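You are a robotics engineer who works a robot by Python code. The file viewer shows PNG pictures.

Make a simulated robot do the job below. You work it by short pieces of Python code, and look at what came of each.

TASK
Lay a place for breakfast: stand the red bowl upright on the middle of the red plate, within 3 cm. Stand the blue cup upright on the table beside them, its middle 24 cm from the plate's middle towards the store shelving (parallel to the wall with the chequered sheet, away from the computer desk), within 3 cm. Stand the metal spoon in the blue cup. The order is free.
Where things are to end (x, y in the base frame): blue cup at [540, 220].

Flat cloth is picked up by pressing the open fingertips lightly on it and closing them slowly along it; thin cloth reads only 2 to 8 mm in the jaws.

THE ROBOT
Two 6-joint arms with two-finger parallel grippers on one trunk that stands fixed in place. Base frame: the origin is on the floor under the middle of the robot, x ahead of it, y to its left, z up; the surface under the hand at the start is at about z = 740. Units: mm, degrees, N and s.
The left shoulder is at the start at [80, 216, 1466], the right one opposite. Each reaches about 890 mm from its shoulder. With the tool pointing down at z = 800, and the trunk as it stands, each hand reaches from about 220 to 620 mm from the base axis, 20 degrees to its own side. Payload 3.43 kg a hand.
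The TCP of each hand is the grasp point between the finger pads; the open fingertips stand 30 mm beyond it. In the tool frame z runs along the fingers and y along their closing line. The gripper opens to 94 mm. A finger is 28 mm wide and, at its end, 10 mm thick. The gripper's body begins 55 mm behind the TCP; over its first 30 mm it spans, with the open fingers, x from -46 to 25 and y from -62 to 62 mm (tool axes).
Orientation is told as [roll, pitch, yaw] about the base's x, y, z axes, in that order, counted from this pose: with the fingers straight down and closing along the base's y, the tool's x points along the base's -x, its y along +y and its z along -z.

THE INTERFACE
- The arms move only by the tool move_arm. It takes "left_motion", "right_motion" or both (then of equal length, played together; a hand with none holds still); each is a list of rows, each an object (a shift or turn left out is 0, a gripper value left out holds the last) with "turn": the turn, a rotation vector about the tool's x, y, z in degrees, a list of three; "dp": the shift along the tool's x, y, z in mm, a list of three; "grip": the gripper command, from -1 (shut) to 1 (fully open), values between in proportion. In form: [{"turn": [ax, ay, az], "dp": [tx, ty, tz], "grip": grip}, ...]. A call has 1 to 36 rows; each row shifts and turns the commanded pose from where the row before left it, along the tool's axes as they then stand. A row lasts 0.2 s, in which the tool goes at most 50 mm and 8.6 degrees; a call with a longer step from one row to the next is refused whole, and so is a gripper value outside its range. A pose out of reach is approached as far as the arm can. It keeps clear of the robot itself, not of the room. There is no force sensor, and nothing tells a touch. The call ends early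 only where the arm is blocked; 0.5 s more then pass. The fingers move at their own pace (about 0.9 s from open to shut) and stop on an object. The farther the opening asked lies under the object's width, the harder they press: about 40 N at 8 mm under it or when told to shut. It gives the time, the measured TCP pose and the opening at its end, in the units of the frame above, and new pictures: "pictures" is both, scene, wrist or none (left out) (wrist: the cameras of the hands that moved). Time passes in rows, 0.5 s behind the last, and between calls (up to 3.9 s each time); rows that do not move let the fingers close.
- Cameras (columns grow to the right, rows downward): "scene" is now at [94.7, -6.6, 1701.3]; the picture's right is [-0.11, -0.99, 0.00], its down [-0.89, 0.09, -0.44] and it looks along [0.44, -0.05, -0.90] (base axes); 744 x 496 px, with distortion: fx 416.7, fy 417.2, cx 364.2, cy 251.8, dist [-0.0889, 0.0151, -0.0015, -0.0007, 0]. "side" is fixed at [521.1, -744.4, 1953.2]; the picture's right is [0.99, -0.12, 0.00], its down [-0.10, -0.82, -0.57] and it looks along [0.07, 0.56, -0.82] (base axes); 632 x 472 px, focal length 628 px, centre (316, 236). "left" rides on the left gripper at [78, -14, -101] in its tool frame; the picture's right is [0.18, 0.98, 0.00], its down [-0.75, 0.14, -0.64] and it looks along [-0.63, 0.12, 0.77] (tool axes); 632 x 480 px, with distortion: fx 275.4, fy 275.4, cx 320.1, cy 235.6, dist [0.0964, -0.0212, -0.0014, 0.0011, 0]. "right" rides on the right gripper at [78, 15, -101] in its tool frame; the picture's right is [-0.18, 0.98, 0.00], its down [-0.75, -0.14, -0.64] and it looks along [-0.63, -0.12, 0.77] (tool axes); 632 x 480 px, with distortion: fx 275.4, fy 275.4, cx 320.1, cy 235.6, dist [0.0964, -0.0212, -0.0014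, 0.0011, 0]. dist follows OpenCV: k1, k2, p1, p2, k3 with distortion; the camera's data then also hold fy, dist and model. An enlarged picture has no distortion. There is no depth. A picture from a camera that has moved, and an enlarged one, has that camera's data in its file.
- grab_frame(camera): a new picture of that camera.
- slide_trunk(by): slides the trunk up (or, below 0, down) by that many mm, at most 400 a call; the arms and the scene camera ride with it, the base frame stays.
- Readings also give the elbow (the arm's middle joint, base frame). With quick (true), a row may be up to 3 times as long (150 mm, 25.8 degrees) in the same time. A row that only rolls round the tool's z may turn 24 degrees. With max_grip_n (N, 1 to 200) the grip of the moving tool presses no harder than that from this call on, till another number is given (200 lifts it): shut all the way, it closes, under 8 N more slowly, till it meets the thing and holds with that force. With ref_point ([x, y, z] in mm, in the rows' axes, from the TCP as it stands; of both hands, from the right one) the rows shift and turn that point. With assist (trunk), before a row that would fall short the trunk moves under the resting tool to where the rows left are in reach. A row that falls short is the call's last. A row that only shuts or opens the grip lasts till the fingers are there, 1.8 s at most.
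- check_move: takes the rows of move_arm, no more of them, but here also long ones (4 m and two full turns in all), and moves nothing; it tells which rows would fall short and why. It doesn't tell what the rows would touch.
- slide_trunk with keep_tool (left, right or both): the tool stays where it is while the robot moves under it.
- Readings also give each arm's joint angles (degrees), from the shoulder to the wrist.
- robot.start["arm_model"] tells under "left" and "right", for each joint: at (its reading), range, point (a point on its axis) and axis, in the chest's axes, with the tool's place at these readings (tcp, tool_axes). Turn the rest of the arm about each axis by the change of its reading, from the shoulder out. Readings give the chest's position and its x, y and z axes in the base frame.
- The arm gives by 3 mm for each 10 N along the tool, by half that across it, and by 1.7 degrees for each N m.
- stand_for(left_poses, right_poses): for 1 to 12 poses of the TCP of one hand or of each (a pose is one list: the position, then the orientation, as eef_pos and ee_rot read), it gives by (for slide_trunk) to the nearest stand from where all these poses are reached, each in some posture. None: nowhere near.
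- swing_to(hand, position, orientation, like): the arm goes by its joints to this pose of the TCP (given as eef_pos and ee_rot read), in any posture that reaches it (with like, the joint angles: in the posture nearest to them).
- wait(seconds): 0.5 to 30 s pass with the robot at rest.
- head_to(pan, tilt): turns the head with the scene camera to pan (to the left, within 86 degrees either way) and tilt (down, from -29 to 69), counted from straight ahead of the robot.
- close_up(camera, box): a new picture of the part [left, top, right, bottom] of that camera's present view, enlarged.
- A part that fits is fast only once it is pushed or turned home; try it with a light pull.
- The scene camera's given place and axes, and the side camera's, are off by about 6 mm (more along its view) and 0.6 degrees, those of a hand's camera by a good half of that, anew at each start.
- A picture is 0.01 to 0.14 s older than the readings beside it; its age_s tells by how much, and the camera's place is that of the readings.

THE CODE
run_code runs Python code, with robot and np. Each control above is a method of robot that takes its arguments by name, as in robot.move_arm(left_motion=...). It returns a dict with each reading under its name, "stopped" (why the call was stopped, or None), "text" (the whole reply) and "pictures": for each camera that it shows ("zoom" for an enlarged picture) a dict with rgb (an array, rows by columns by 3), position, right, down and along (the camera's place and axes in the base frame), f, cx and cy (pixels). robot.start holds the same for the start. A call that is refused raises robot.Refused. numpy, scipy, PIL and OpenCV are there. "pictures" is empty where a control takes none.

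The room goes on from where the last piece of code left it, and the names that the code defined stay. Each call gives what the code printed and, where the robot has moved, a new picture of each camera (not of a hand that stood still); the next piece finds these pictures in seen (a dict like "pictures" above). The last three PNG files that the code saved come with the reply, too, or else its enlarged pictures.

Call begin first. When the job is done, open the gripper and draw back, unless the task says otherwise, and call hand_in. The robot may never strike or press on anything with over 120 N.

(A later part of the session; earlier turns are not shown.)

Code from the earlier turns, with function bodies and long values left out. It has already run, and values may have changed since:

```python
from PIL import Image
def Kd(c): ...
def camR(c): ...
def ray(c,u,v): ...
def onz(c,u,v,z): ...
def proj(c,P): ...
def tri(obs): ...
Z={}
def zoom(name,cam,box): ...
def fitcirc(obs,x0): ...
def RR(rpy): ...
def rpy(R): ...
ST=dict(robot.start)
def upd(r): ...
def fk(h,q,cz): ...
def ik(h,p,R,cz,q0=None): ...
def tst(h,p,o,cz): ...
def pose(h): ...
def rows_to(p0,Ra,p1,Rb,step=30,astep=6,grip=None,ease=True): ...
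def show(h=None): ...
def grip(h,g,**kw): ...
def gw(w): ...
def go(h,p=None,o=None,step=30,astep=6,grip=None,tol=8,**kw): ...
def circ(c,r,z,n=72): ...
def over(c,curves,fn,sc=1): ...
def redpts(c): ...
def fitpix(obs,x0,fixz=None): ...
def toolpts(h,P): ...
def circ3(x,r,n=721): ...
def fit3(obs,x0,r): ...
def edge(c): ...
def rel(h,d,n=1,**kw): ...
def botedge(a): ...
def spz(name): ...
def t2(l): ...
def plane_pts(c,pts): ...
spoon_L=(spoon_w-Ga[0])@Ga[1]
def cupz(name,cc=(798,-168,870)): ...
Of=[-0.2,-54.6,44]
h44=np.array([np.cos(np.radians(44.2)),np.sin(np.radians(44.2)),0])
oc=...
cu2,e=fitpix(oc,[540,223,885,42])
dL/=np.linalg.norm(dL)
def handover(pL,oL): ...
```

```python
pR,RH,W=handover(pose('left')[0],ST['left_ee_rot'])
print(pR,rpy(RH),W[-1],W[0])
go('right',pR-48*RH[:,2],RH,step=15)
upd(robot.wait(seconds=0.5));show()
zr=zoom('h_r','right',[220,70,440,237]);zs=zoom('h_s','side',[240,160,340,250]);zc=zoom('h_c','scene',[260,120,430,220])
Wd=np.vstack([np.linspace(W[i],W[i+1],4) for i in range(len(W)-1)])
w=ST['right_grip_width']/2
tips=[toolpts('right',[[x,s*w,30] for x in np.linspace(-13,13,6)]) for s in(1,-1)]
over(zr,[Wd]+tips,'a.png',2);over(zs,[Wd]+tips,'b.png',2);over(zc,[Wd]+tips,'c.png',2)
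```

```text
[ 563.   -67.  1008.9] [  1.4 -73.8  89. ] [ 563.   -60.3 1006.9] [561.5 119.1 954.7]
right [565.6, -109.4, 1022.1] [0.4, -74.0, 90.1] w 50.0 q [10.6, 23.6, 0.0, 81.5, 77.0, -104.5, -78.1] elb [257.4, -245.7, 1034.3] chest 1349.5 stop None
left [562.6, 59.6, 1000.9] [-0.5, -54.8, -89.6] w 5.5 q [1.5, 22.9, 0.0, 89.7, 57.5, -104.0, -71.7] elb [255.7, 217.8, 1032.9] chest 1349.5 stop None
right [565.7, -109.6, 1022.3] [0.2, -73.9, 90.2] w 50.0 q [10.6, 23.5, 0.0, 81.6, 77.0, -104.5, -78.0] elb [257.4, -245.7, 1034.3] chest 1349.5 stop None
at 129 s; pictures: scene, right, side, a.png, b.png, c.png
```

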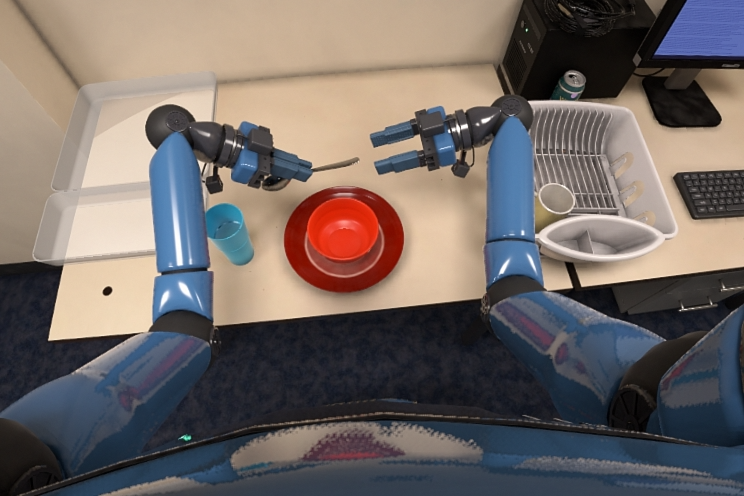

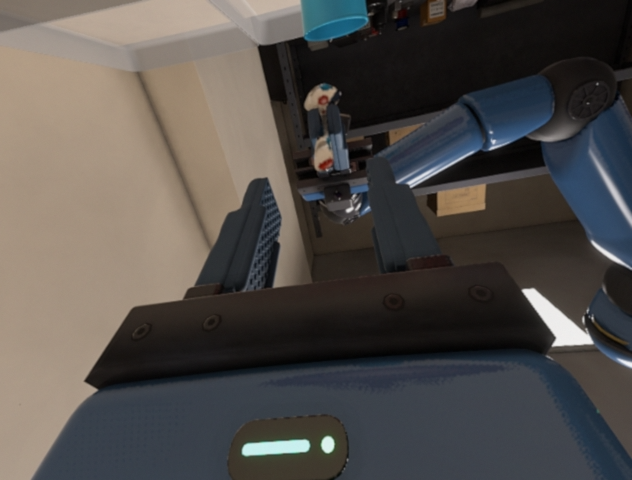

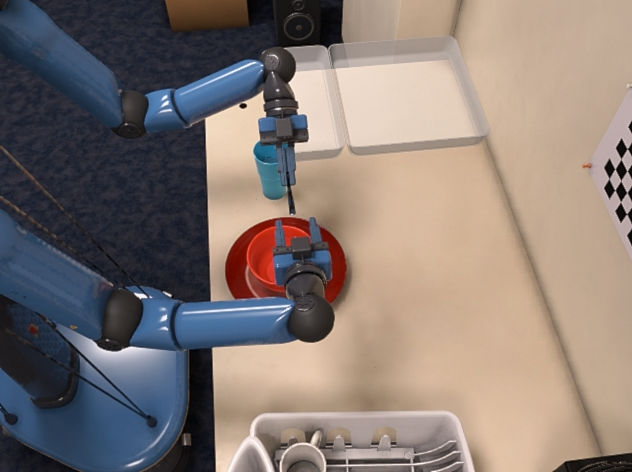

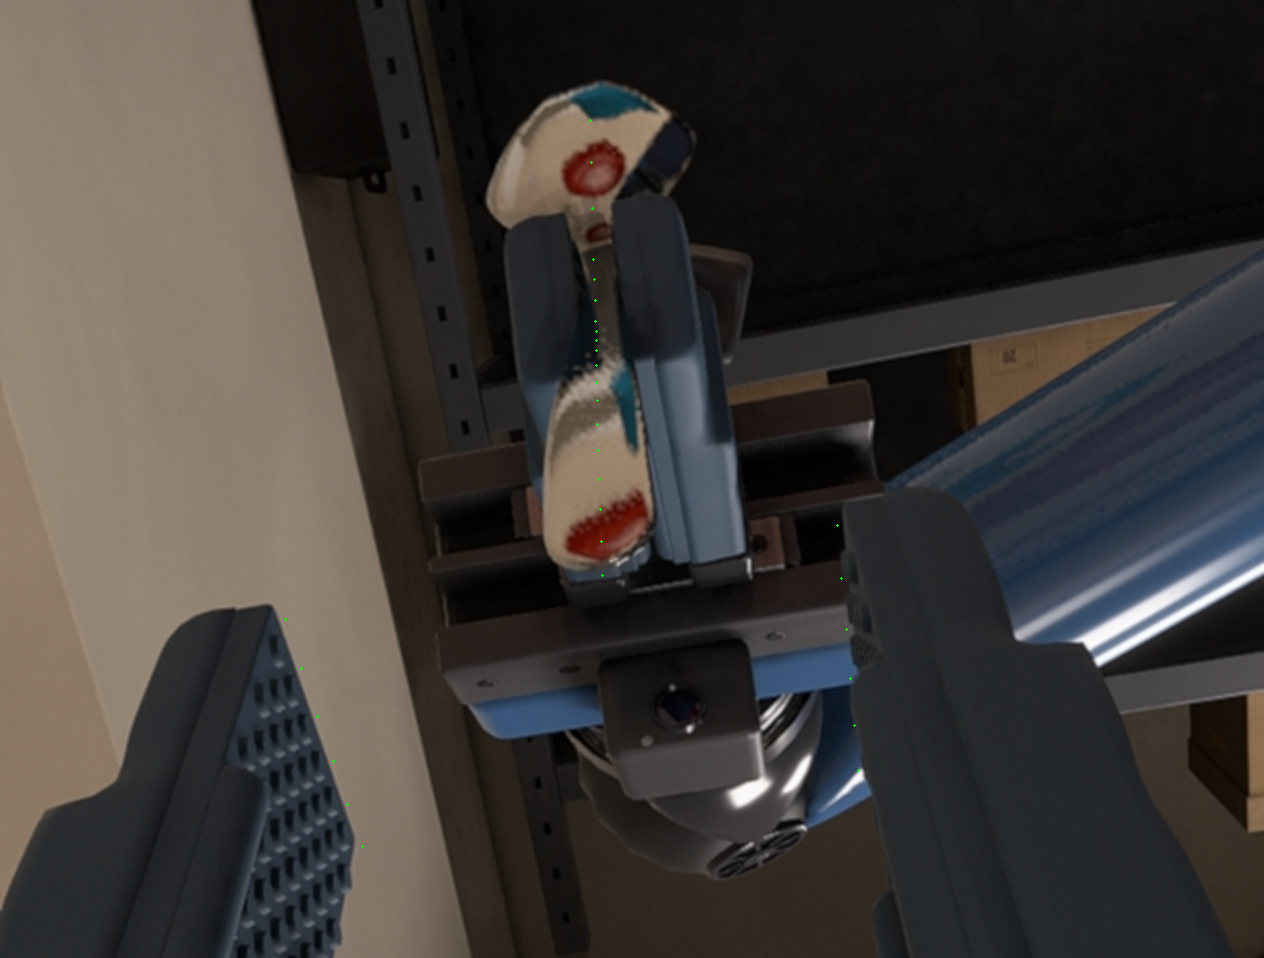

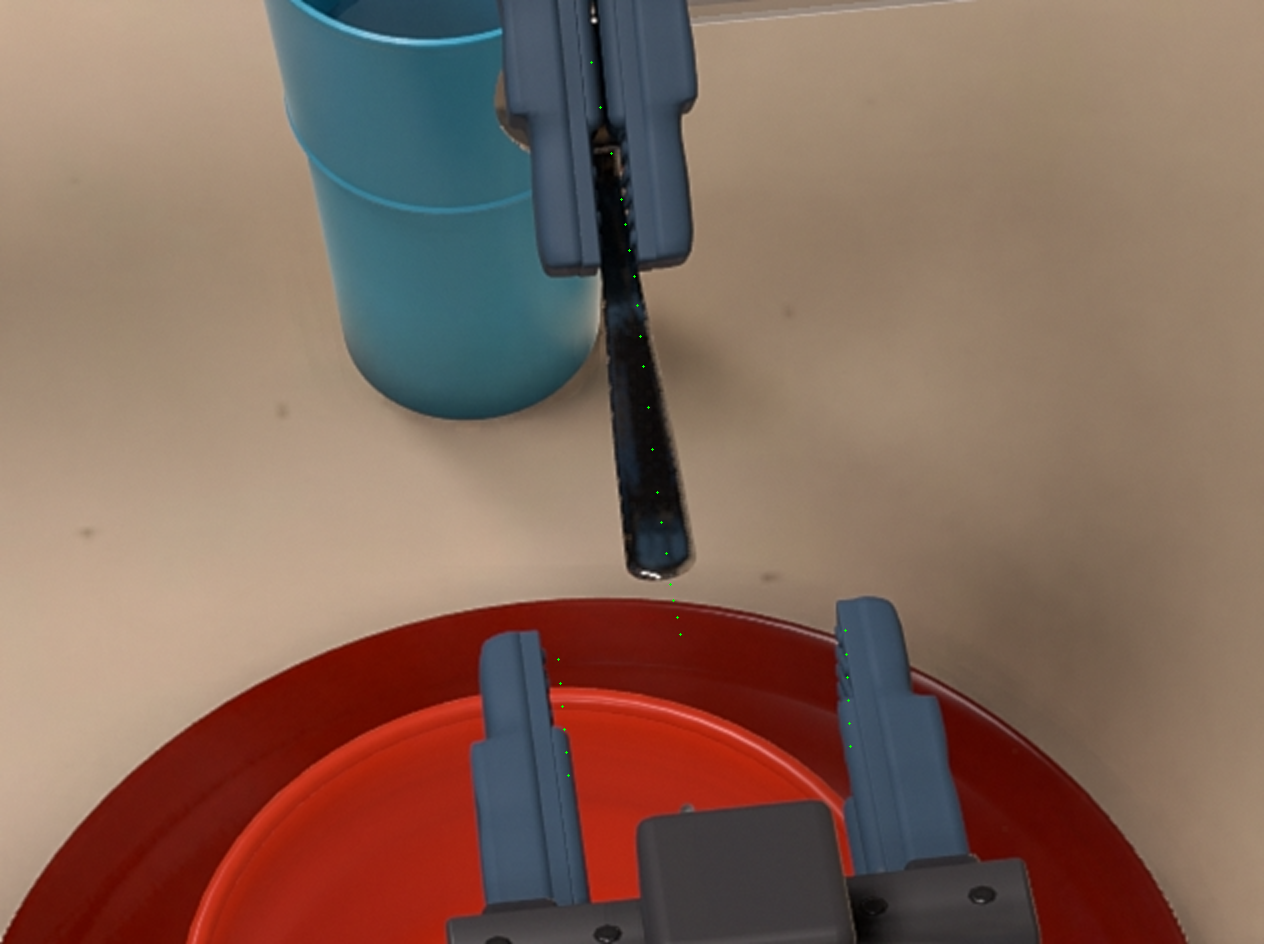

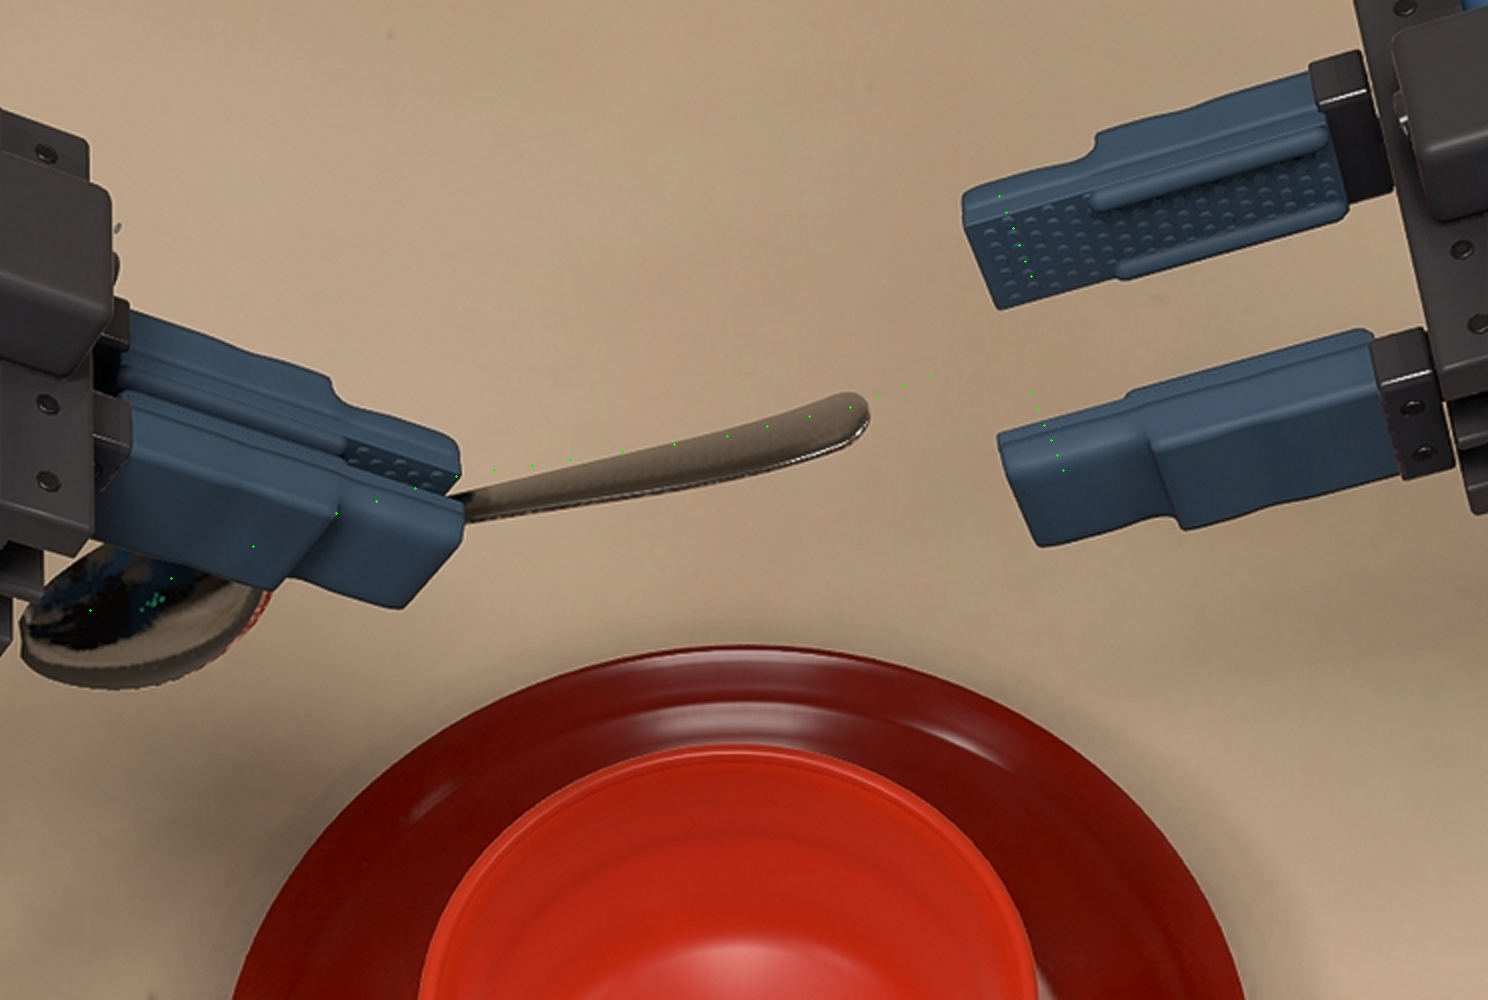

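```python
E,_=tri([(zs,661/2,578/2),(zc,869/2,410/2)])
A,_=tri([(zs,838/2,602/2),(zc,965/2,228/2)])   # far finger, upper inner corner
B,_=tri([(zs,540/2,632/2),(zc,998/2,432/2)])   # near finger, upper inner corner
p,R=pose('right')
bias=(A+B)/2-toolpts('right',[[-12,0,30]])[0]
Et=E-bias;print(bias,Et,'in tool',R.T@(Et-p), 'gap',np.linalg.norm(A-B))
c=zr;o=R.T@(c['position']-p);d=R.T@ray(c,602/2,570/2);ez=(R.T@(Et-p))[2];print('wrist says',o+d*(ez-o[2])/d[2]+[-2.1,0.6,0])
pG=Et-6*RH[:,2]+1.5*RH[:,0]
go('right',pG,RH,step=8)
upd(robot.wait(seconds=0.5));show()
zr=zoom('h_r','right',[220,110,440,277]);zs=zoom('h_s','side',[245,170,335,240]);zc=zoom('h_c','scene',[290,115,410,200])
```

```text
[-2.3  8.2 -3.9] [ 562.3  -54.7 1007. ] in tool [-0.5  3.  57.1] gap 52.297634476889165
wrist says [-3.3  2.7 57.1]
right [562.0, -60.7, 1008.3] [2.3, -73.5, 88.3] w 50.0 q [5.0, 21.7, 0.0, 82.0, 75.1, -99.1, -77.6] elb [246.5, -228.8, 1022.6] chest 1349.5 stop None
left [562.7, 59.6, 1000.8] [-0.5, -54.8, -89.6] w 5.5 q [1.5, 22.9, 0.0, 89.7, 57.5, -104.0, -71.7] elb [255.7, 217.8, 1032.9] chest 1349.5 stop None
right [562.0, -61.0, 1008.2] [2.3, -73.5, 88.3] w 50.0 q [5.1, 21.7, 0.0, 82.0, 75.2, -99.1, -77.7] elb [246.2, -231.2, 1028.6] chest 1349.5 stop None
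at 132 s; pictures: scene, right, side, 234_zoom.png, 235_zoom.png, 236_zoom.png
```

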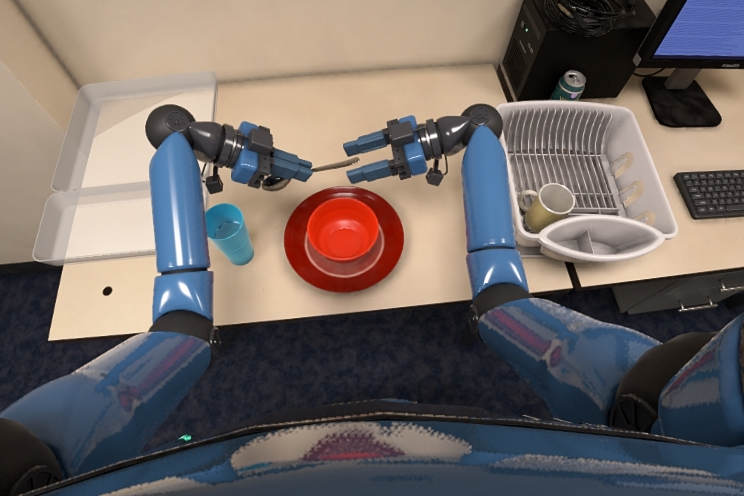

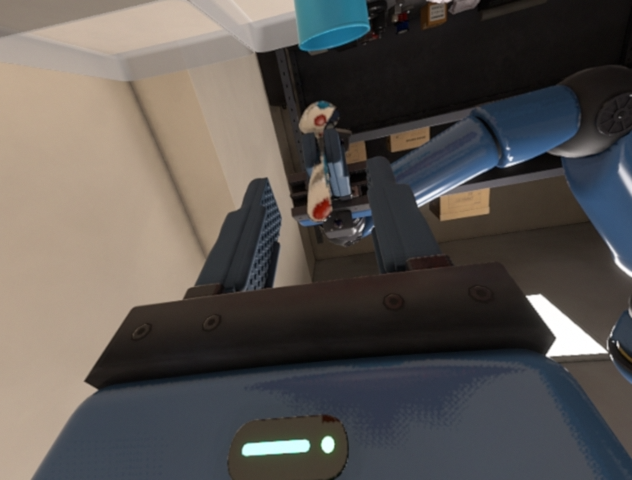

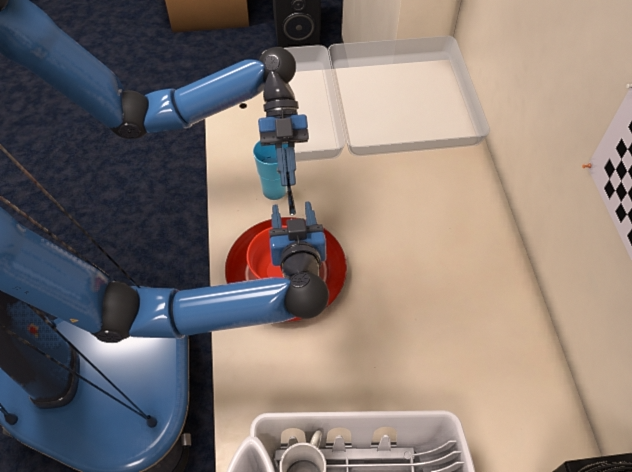

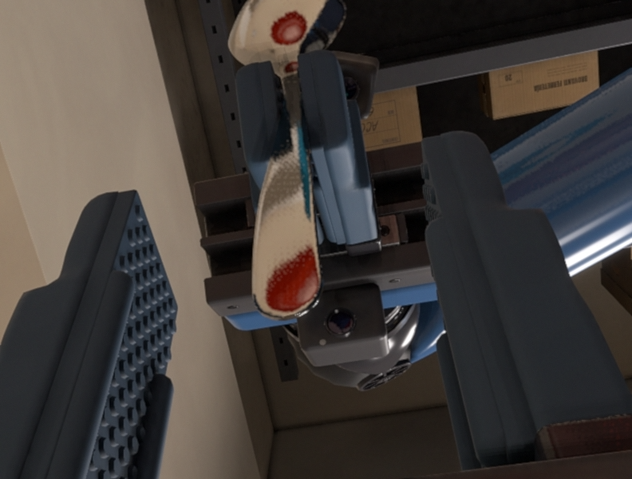

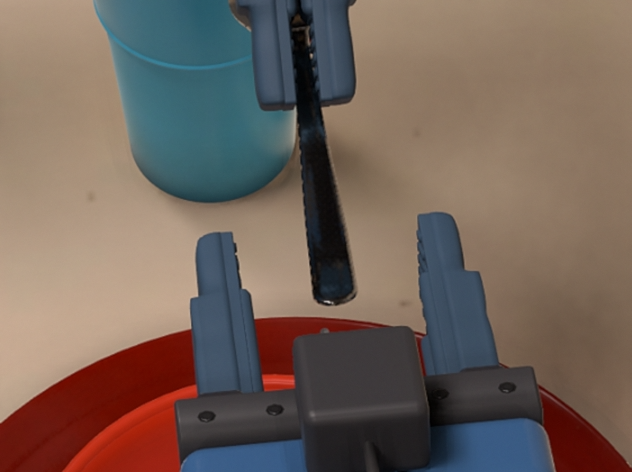

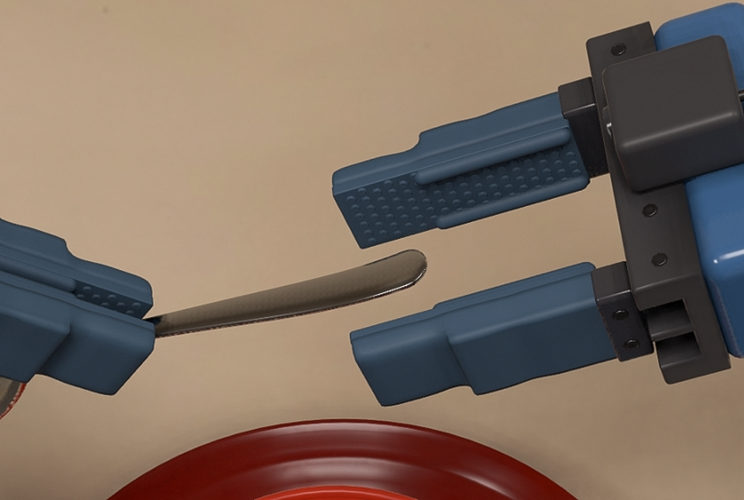

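```python
r=upd(robot.move_arm(right_motion=[{'grip':gw(w)} for w in (40,31,25,20,16,12,8,4,0,0,0,0)],max_grip_n=30));show()
zr=zoom('h_r','right',[220,110,440,277]);zs=zoom('h_s','side',[245,170,335,240]);zc=zoom('h_c','scene',[290,115,410,200])
```

```text
left [562.6, 59.6, 1000.8] [-0.5, -54.9, -89.5] w 5.5 q [1.5, 22.9, 0.0, 89.7, 57.6, -104.0, -71.6] elb [255.7, 217.8, 1032.9] chest 1349.5 stop None
right [562.2, -62.8, 1008.2] [2.6, -73.4, 87.5] w 11.3 q [5.0, 21.7, 0.0, 82.1, 75.1, -98.9, -77.4] elb [249.4, -230.9, 1029.8] chest 1349.5 stop None
at 136 s; pictures: scene, right, side, 239_zoom.png, 240_zoom.png, 241_zoom.png
```

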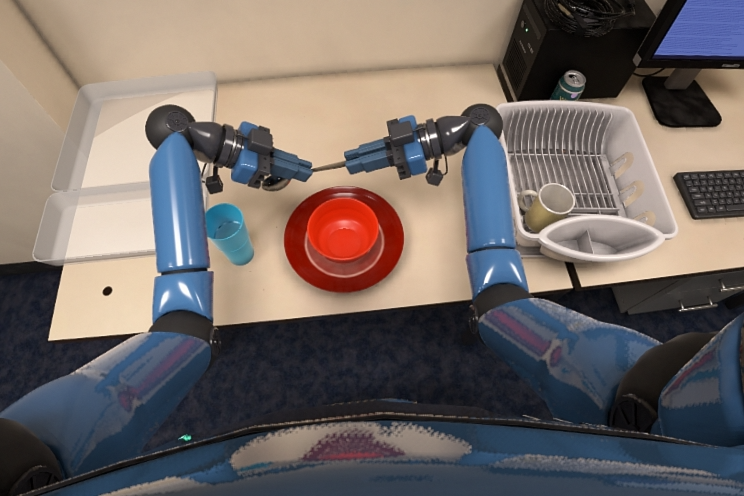

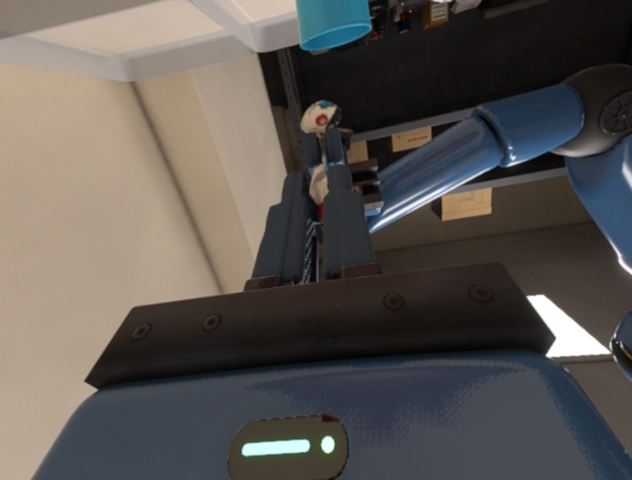

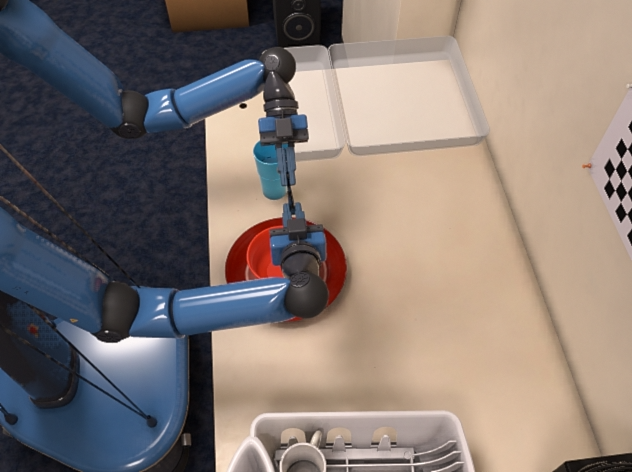

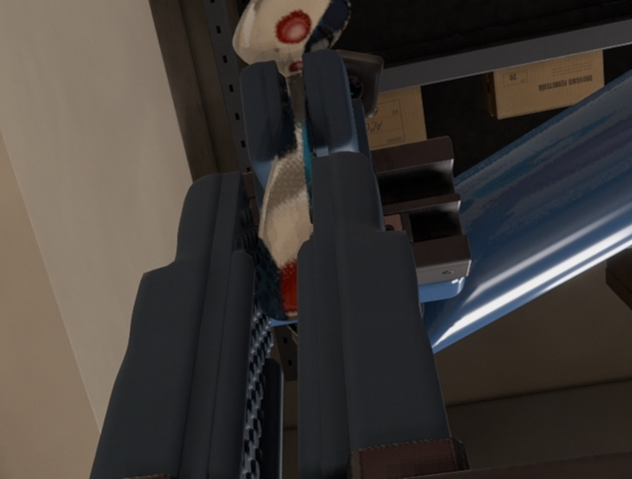

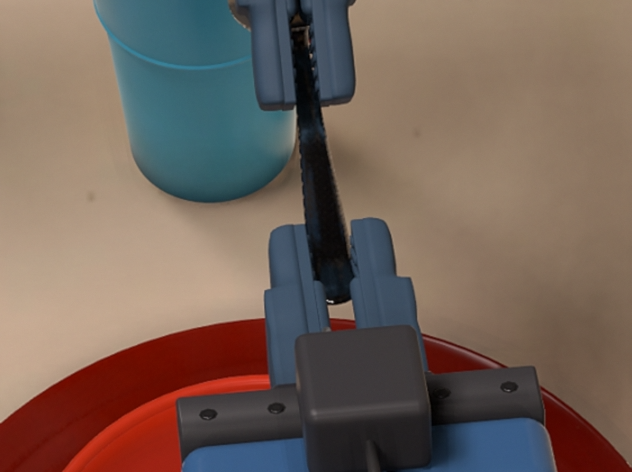

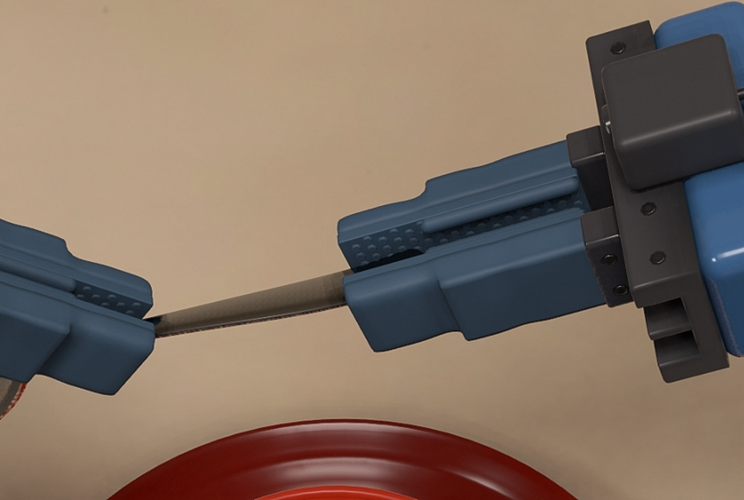

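```python
r=upd(robot.move_arm(left_motion=[{'grip':gw(w)} for w in (4,8,12,18,28,40,52,60,60,60)]));show()
zoom('t0','scene',[240,115,420,230])
a=robot.grab_frame(camera='right')['pictures']['right']['rgb']
```

```text
left [562.2, 59.7, 1000.7] [-0.2, -55.0, -89.7] w 60.4 q [1.5, 22.8, 0.0, 89.9, 57.5, -103.9, -71.7] elb [251.7, 219.8, 1029.9] chest 1349.5 stop None
right [562.1, -62.8, 1008.1] [2.9, -73.2, 87.5] w 11.3 q [5.0, 21.8, 0.0, 82.0, 75.0, -99.1, -77.4] elb [249.4, -230.9, 1029.8] chest 1349.5 stop None
at 139 s; pictures: scene, left, side, 244_zoom.png
```

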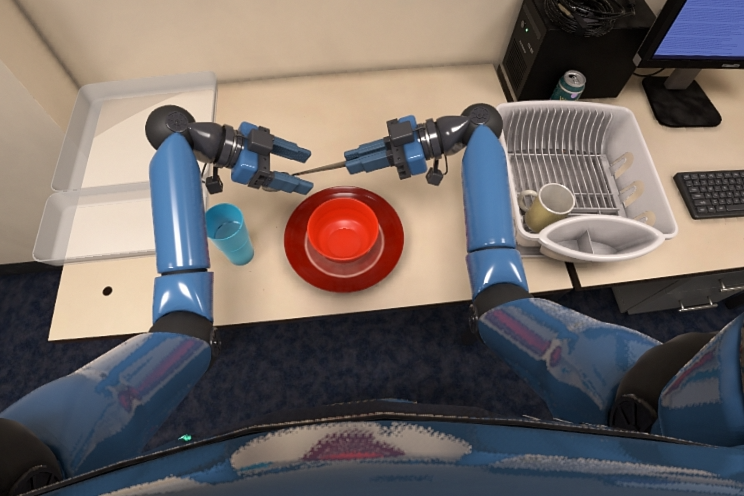

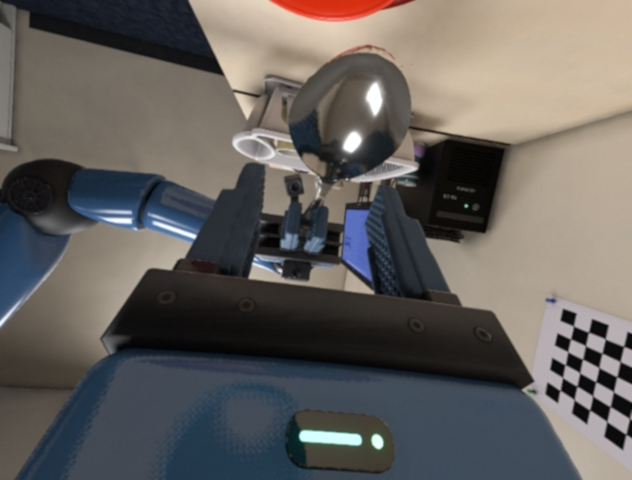

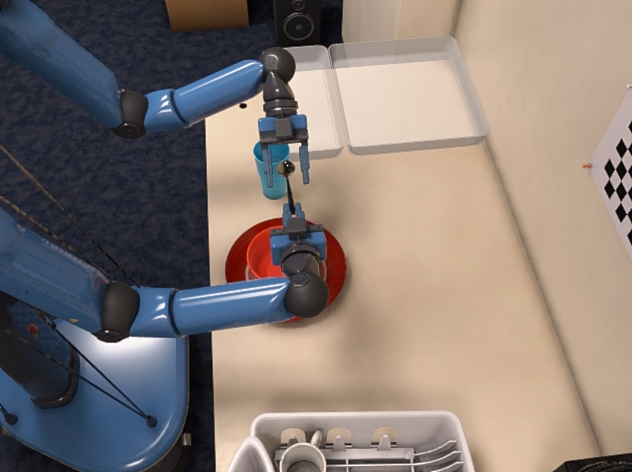

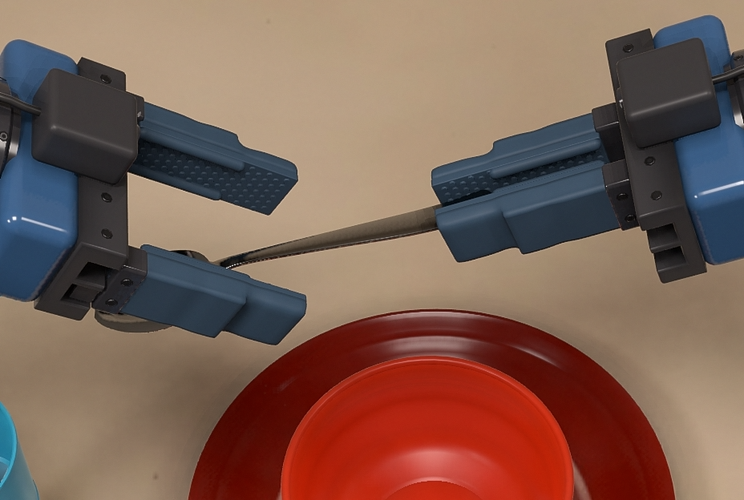

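```python
spoon_R=((spoon_L@pose('left')[1].T+pose('left')[0]+[0,5,-1])-pose('right')[0])@pose('right')[1];print(spoon_R)
p,R=pose('left')
go('left',p-75*R[:,2]+[0,0,10],R,step=15)
cz=ST['chest position'][2]
tst('left',[470,420,960],[0,-40,-62],cz);tst('left',[520,330,1040],[0,-55,-70],cz)
go('left',[520,330,1040],[0,-55,-68],step=30,grip=1)
go('left',[470,430,970],[0,-40,-62],step=25)
zoom('k_c','scene',[250,120,410,220]);zoom('k_s','side',[235,130,355,240]);zoom('k_r','right',[230,70,410,210])
```

```text
[[ -1.5  -0.6 194.9]
 [ -8.5  -1.7 134.8]
 [ -9.3  -1.8 107.7]
 [ -5.1  -1.2  84.1]
 [  0.5  -0.6  52.1]
 [  2.   -0.4  26. ]
 [ -0.4  -0.7   7.9]]
left [561.4, 120.6, 1055.9] [-0.2, -55.0, -89.7] w 60.4 q [8.7, 26.6, 0.0, 94.2, 62.0, -113.6, -67.8] elb [272.9, 246.3, 1042.5] chest 1349.5 stop None
left [470, 420, 960] [0, -40, -62] 1349.5 q [  44.4   17.6    0.    96.1   45.  -115.   -85.8] err 13.9 elbow [ 183.4  317.6 1015.4] wrist [ 401.9  531.3 1109.1]
left [520, 330, 1040] [0, -55, -70] 1349.5 q [  35.4   21.4    0.    98.1   64.1 -115.   -71.9] err 12.6 elbow [ 215.9  313.1 1025.9] wrist [ 456.   483.9 1150.1]
left hand would fall short: row 5, 7 (row 5: joint 5 at its end (1 is at the shoulder); short by 11.0 mm and 1.0 degrees; the last pose is in reach with the trunk moved by 50.0 mm; with assist the robot looks for a place from which the rows are in reach)
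Traceback (most recent call last):
  File "code43", line 7, in <module>
    go('left',[520,330,1040],[0,-55,-68],step=30,grip=1)
    ~~^^^^^^^^^^^^^^^^^^^^^^^^^^^^^^^^^^^^^^^^^^^^^^^^^^
  File "code8", line 10, in go
    print(c['text']);raise RuntimeError('reach')
                     ^^^^^^^^^^^^^^^^^^^^^^^^^^^
RuntimeError: reach
at 141 s; pictures: scene, left, side
```

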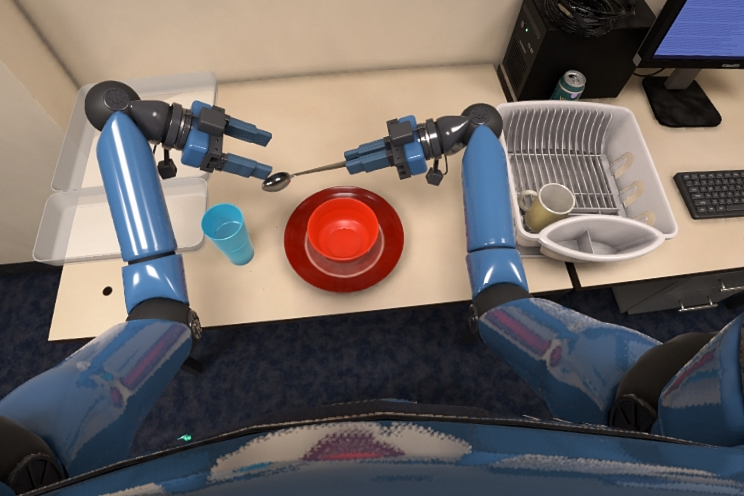

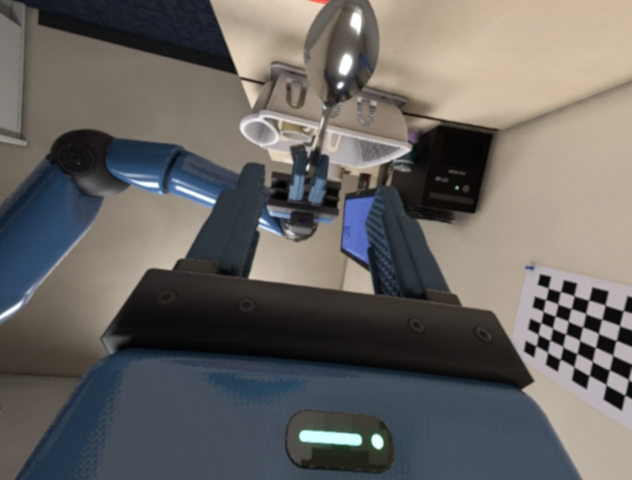

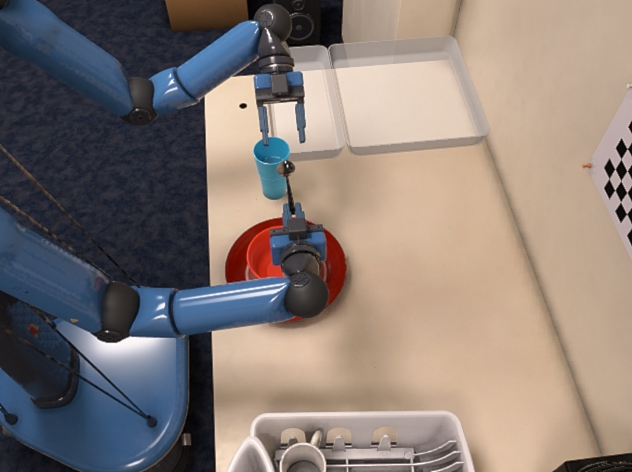

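```python
tst('left',[520,330,1030],[0,-55,-45],cz);tst('left',[440,420,950],[0,-42,-42],cz)
go('left',[520,330,1030],[0,-55,-45],step=25,grip=1)
go('left',[440,420,950],[0,-42,-42],step=25)
zoom('k_c','scene',[250,120,410,220]);zoom('k_s','side',[235,130,355,240]);zoom('k_r','right',[230,70,410,210])
Wd=toolpts('right',np.vstack([np.linspace(spoon_R[i],spoon_R[i+1],4) for i in range(6)]))
over(Z['k_r'],[Wd],'a.png');over(Z['k_c'],[Wd],'b.png')
```

```text
left [520, 330, 1030] [0, -55, -45] 1349.5 q [  35.9   12.     0.   111.6   55.8 -102.1  -57.3] err 0.0 elbow [ 170.2  281.7 1002.9] wrist [ 401.2  448.8 1147.5]
left [440, 420, 950] [0, -42, -42] 1349.5 q [  48.9    8.5    0.   107.4   45.2 -109.5  -72.6] err 0.0 elbow [139.5 284.5 996.8] wrist [ 338.   511.8 1102.3]
left [520.1, 331.9, 1029.2] [-0.2, -55.0, -45.3] w 94.1 q [36.2, 12.3, 0.0, 111.0, 56.0, -102.5, -57.8] elb [173.1, 280.7, 1003.6] chest 1349.5 stop None
left [440.8, 420.3, 952.2] [0.2, -42.0, -42.1] w 94.1 q [48.8, 8.6, 0.0, 107.5, 45.2, -109.4, -72.5] elb [139.7, 285.0, 996.4] chest 1349.5 stop None
at 145 s; pictures: scene, left, side, a.png, b.png
```

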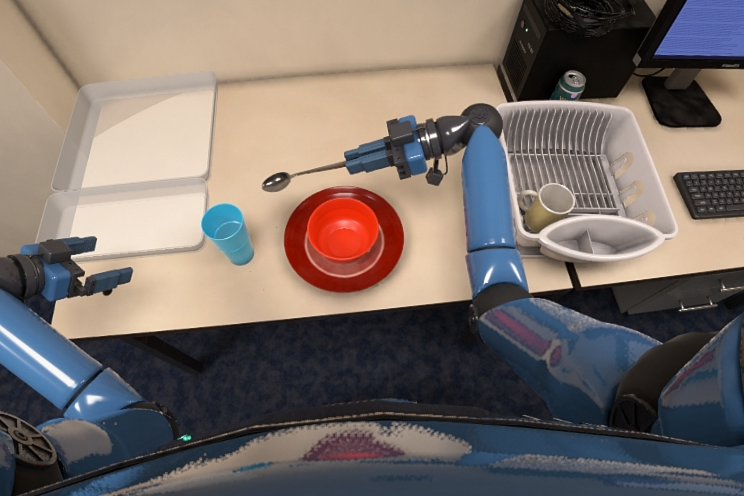

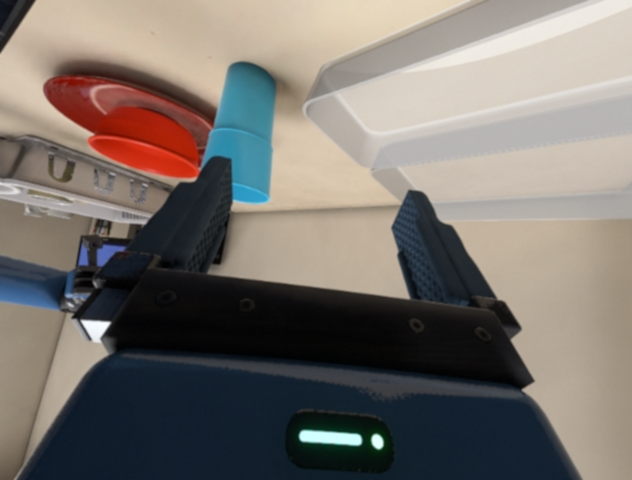

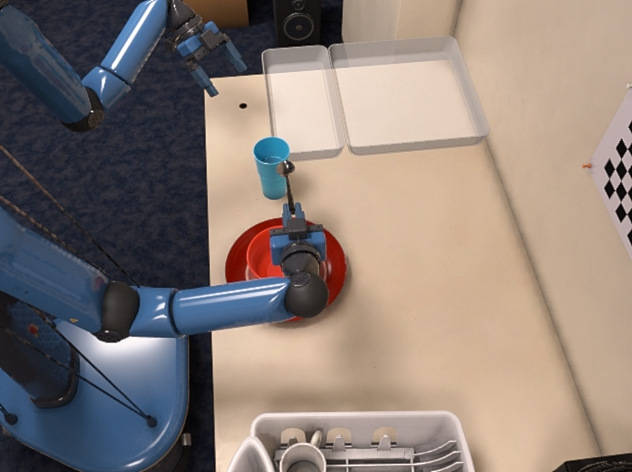

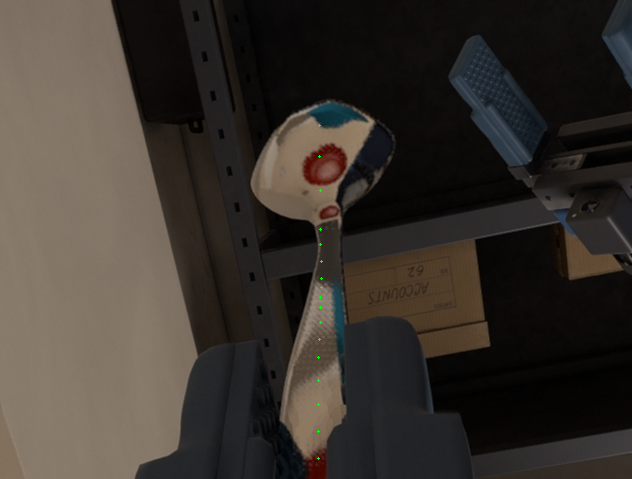

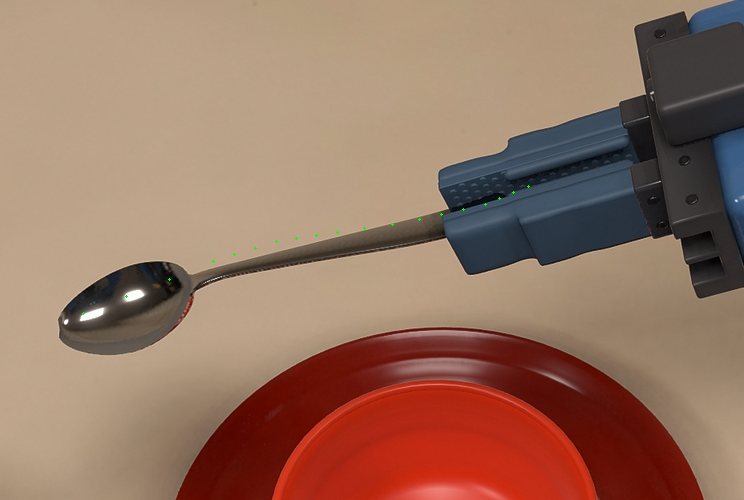

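```python
cc=np.array([538.3,220.2,0]);h44=np.array([np.cos(np.radians(44)),np.sin(np.radians(44)),0])
tipR=np.array([-1,0.5,195.])
def tcp_for(s,z,al):
    R=RR([0,-al,44]);return cc+s*h44+[0,0,z]-R@tipR,R
P,R=tcp_for(-3,905,19);tst('right',P,R,cz)
go('right',[520,30,1090],[0,-45,62],step=20,astep=4)
P1,R=tcp_for(-3,918,21)
go('right',P1,R,step=20,astep=4)
P,R=tcp_for(-3,900,19)
go('right',P,R,step=10)
upd(robot.wait(seconds=0.5));show('right')
zoom('k_s','side',[215,80,345,210]);zoom('k_r','right',[210,40,430,210]);zoom('k_l','left',[150,110,350,290])
```

```text
right [ 490.1  173.  1089.1] [  0. -19.  44.] 1349.5 q [ -43.3   36.6    0.    98.4    0.3 -115.    -0.5] err 4.8 elbow [ 258.8  -46.3 1080.8] wrist [ 441.1  125.6 1279.4]
right [520.2, 29.8, 1090.4] [-0.2, -45.5, 62.2] w 11.3 q [-17.6, 18.9, 0.0, 120.2, 30.5, -101.3, -28.1] elb [224.8, -169.4, 1020.8] chest 1349.5 stop None
right hand would fall short: row 9 (row 9: joint 5 at its end (1 is at the shoulder); short by 8.0 mm and 2.0 degrees; the last pose is in reach with the trunk moved by 50.0 mm; with assist the robot looks for a place from which the rows are in reach)
Traceback (most recent call last):
  File "code45", line 9, in <module>
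    go('right',P1,R,step=20,astep=4)
    ~~^^^^^^^^^^^^^^^^^^^^^^^^^^^^^^
  File "code8", line 10, in go
    print(c['text']);raise RuntimeError('reach')
                     ^^^^^^^^^^^^^^^^^^^^^^^^^^^
RuntimeError: reach
at 148 s; pictures: scene, right, side
```

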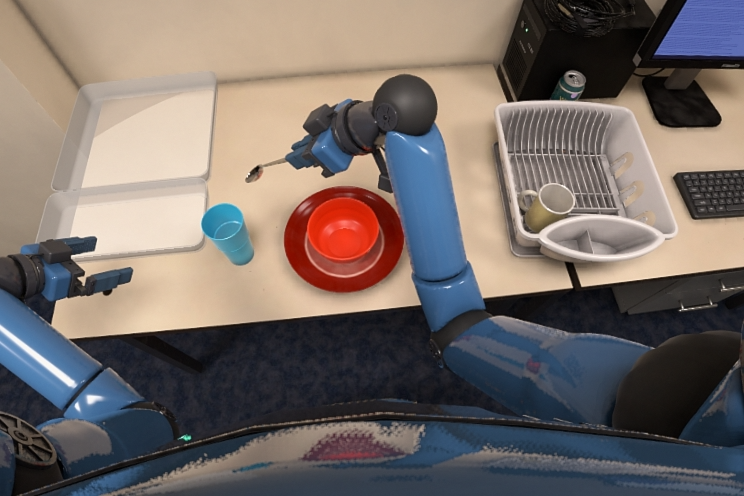

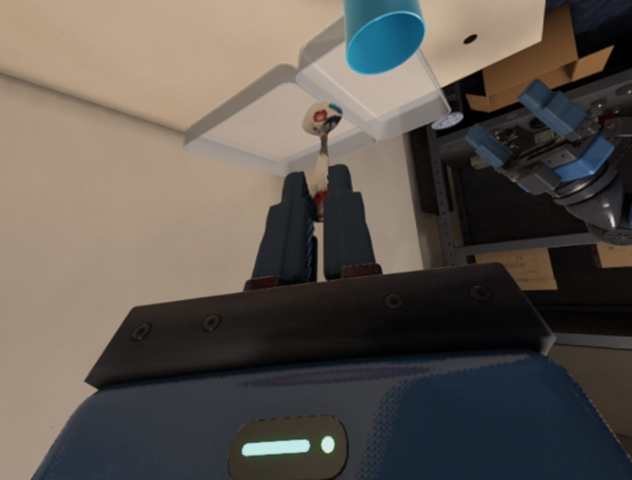

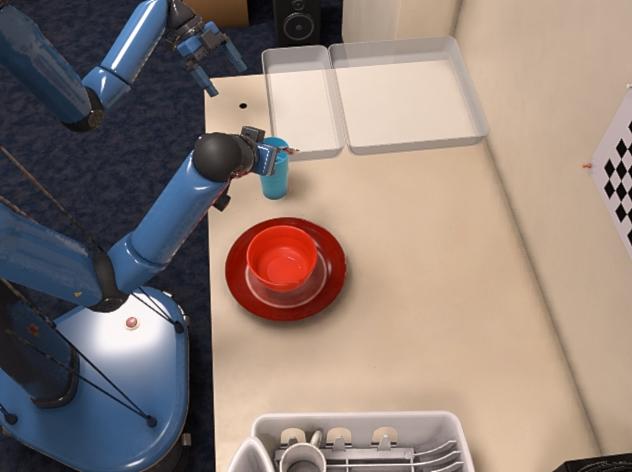

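```python
r=upd(robot.slide_trunk(by=65,keep_tool='both'));show()
P1,R=tcp_for(-3,918,21)
go('right',P1,R,step=20,astep=4)
P,R=tcp_for(-3,900,19)
go('right',P,R,step=10)
upd(robot.wait(seconds=0.5));show('right')
zoom('k_s','side',[215,80,345,210]);zoom('k_r','right',[210,40,430,210]);zoom('k_l','left',[150,110,350,290])
```

```text
left [441.1, 420.0, 951.7] [0.2, -42.1, -42.0] w 94.1 q [48.7, 6.2, 0.0, 98.7, 43.1, -101.3, -80.5] elb [127.7, 275.0, 1056.6] chest 1413.4 stop None
right [519.6, 30.3, 1089.4] [-0.3, -45.5, 62.4] w 11.3 q [-17.5, 12.7, 0.0, 115.1, 30.0, -91.5, -33.9] elb [192.1, -183.0, 1067.8] chest 1413.4 stop None
right [485.3, 168.1, 1100.3] [0.1, -21.1, 43.7] w 11.3 q [-43.2, 30.4, 0.0, 99.0, 0.4, -108.2, -0.3] elb [238.3, -67.6, 1118.3] chest 1413.3 stop None
right [490.9, 174.4, 1085.0] [0.1, -18.8, 44.1] w 11.3 q [-43.4, 31.4, 0.0, 94.3, 0.2, -106.9, -0.6] elb [241.3, -67.5, 1124.2] chest 1413.3 stop None
right [490.9, 174.3, 1085.2] [0.1, -18.9, 44.1] w 11.3 q [-43.4, 31.4, 0.0, 94.4, 0.3, -106.9, -0.6] elb [241.3, -67.5, 1124.2] chest 1413.3 stop None
at 154 s; pictures: scene, right, side, 269_zoom.png, 270_zoom.png, 271_zoom.png
```

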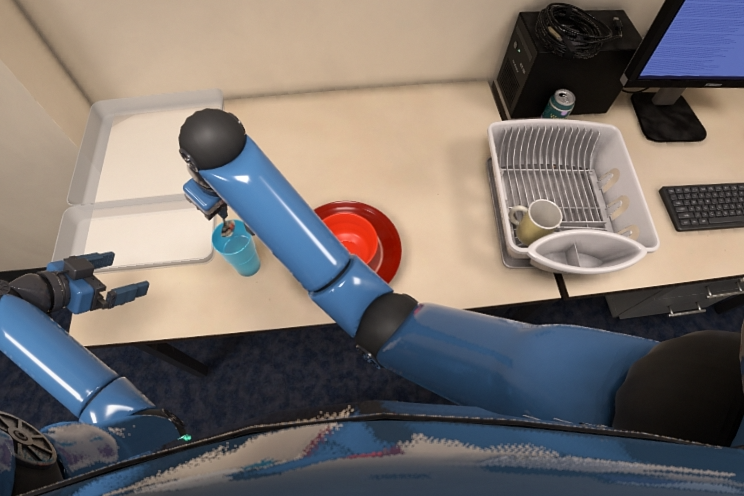

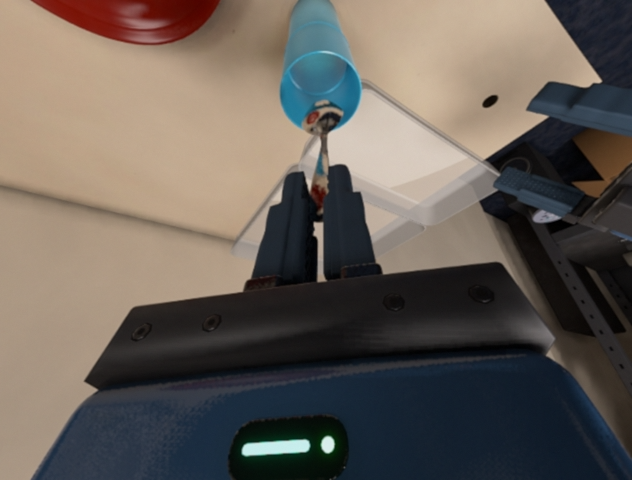

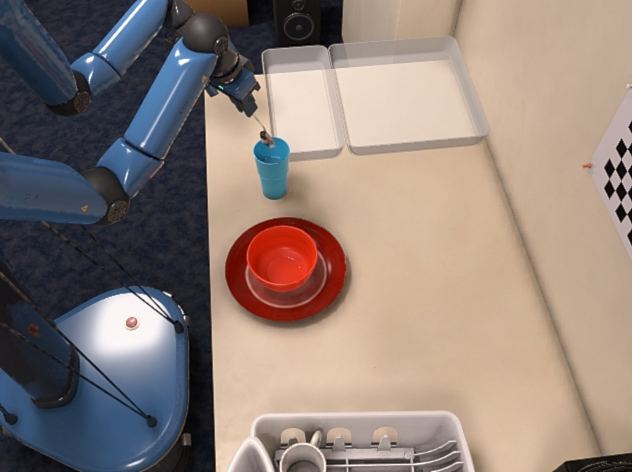

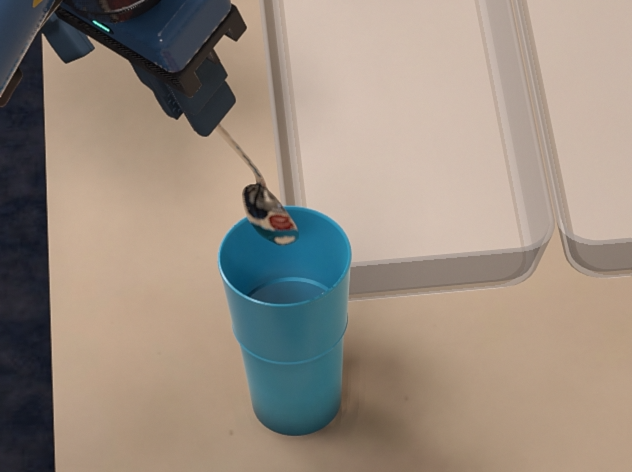

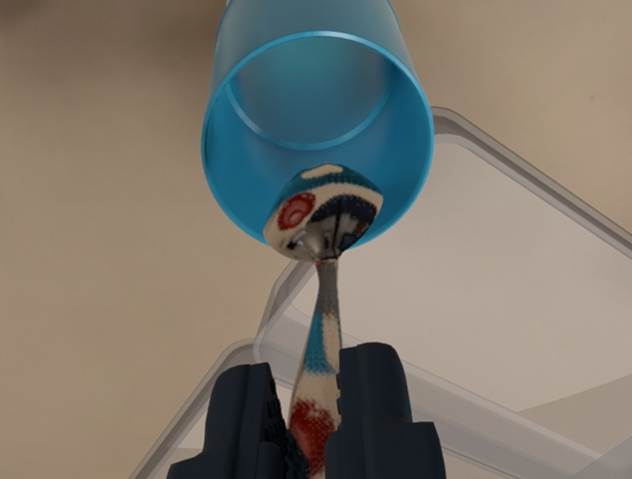

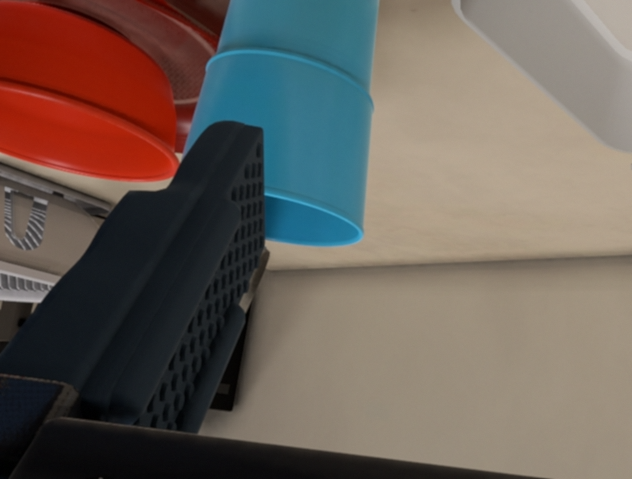

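```python
go('left',[430,405,950],[0,-40,-58],step=20)
go('right',*tcp_for(3,840,19),step=12)
go('right',*tcp_for(11,768,18.5),step=12)
upd(robot.wait(seconds=0.5));show('right')
zoom('k_s','side',[225,105,325,205]);zoom('k_r','right',[190,10,450,230]);zoom('k_l','left',[210,110,410,280])
```

```text
left [429.9, 403.6, 949.6] [0.0, -39.6, -57.9] w 94.1 q [46.9, 9.0, 0.0, 96.0, 41.4, -110.9, -91.5] elb [144.8, 283.4, 1059.8] chest 1413.3 stop None
right [495.3, 176.3, 1023.2] [0.1, -18.8, 44.1] w 11.3 q [-43.3, 28.0, 0.0, 88.1, 0.3, -97.2, -0.7] elb [226.5, -74.5, 1112.0] chest 1413.3 stop None
right [500.0, 183.3, 952.0] [0.0, -18.8, 43.7] w 11.3 q [-43.4, 26.9, 0.0, 76.8, 0.1, -84.9, -0.1] elb [221.7, -79.4, 1108.0] chest 1413.3 stop None
right [499.7, 183.3, 951.9] [0.0, -18.8, 43.7] w 11.3 q [-43.5, 26.9, 0.0, 76.8, 0.1, -84.9, -0.1] elb [221.7, -79.4, 1108.0] chest 1413.3 stop None
at 159 s; pictures: scene, right, left, side, 280_zoom.png, 281_zoom.png, 282_zoom.png
```

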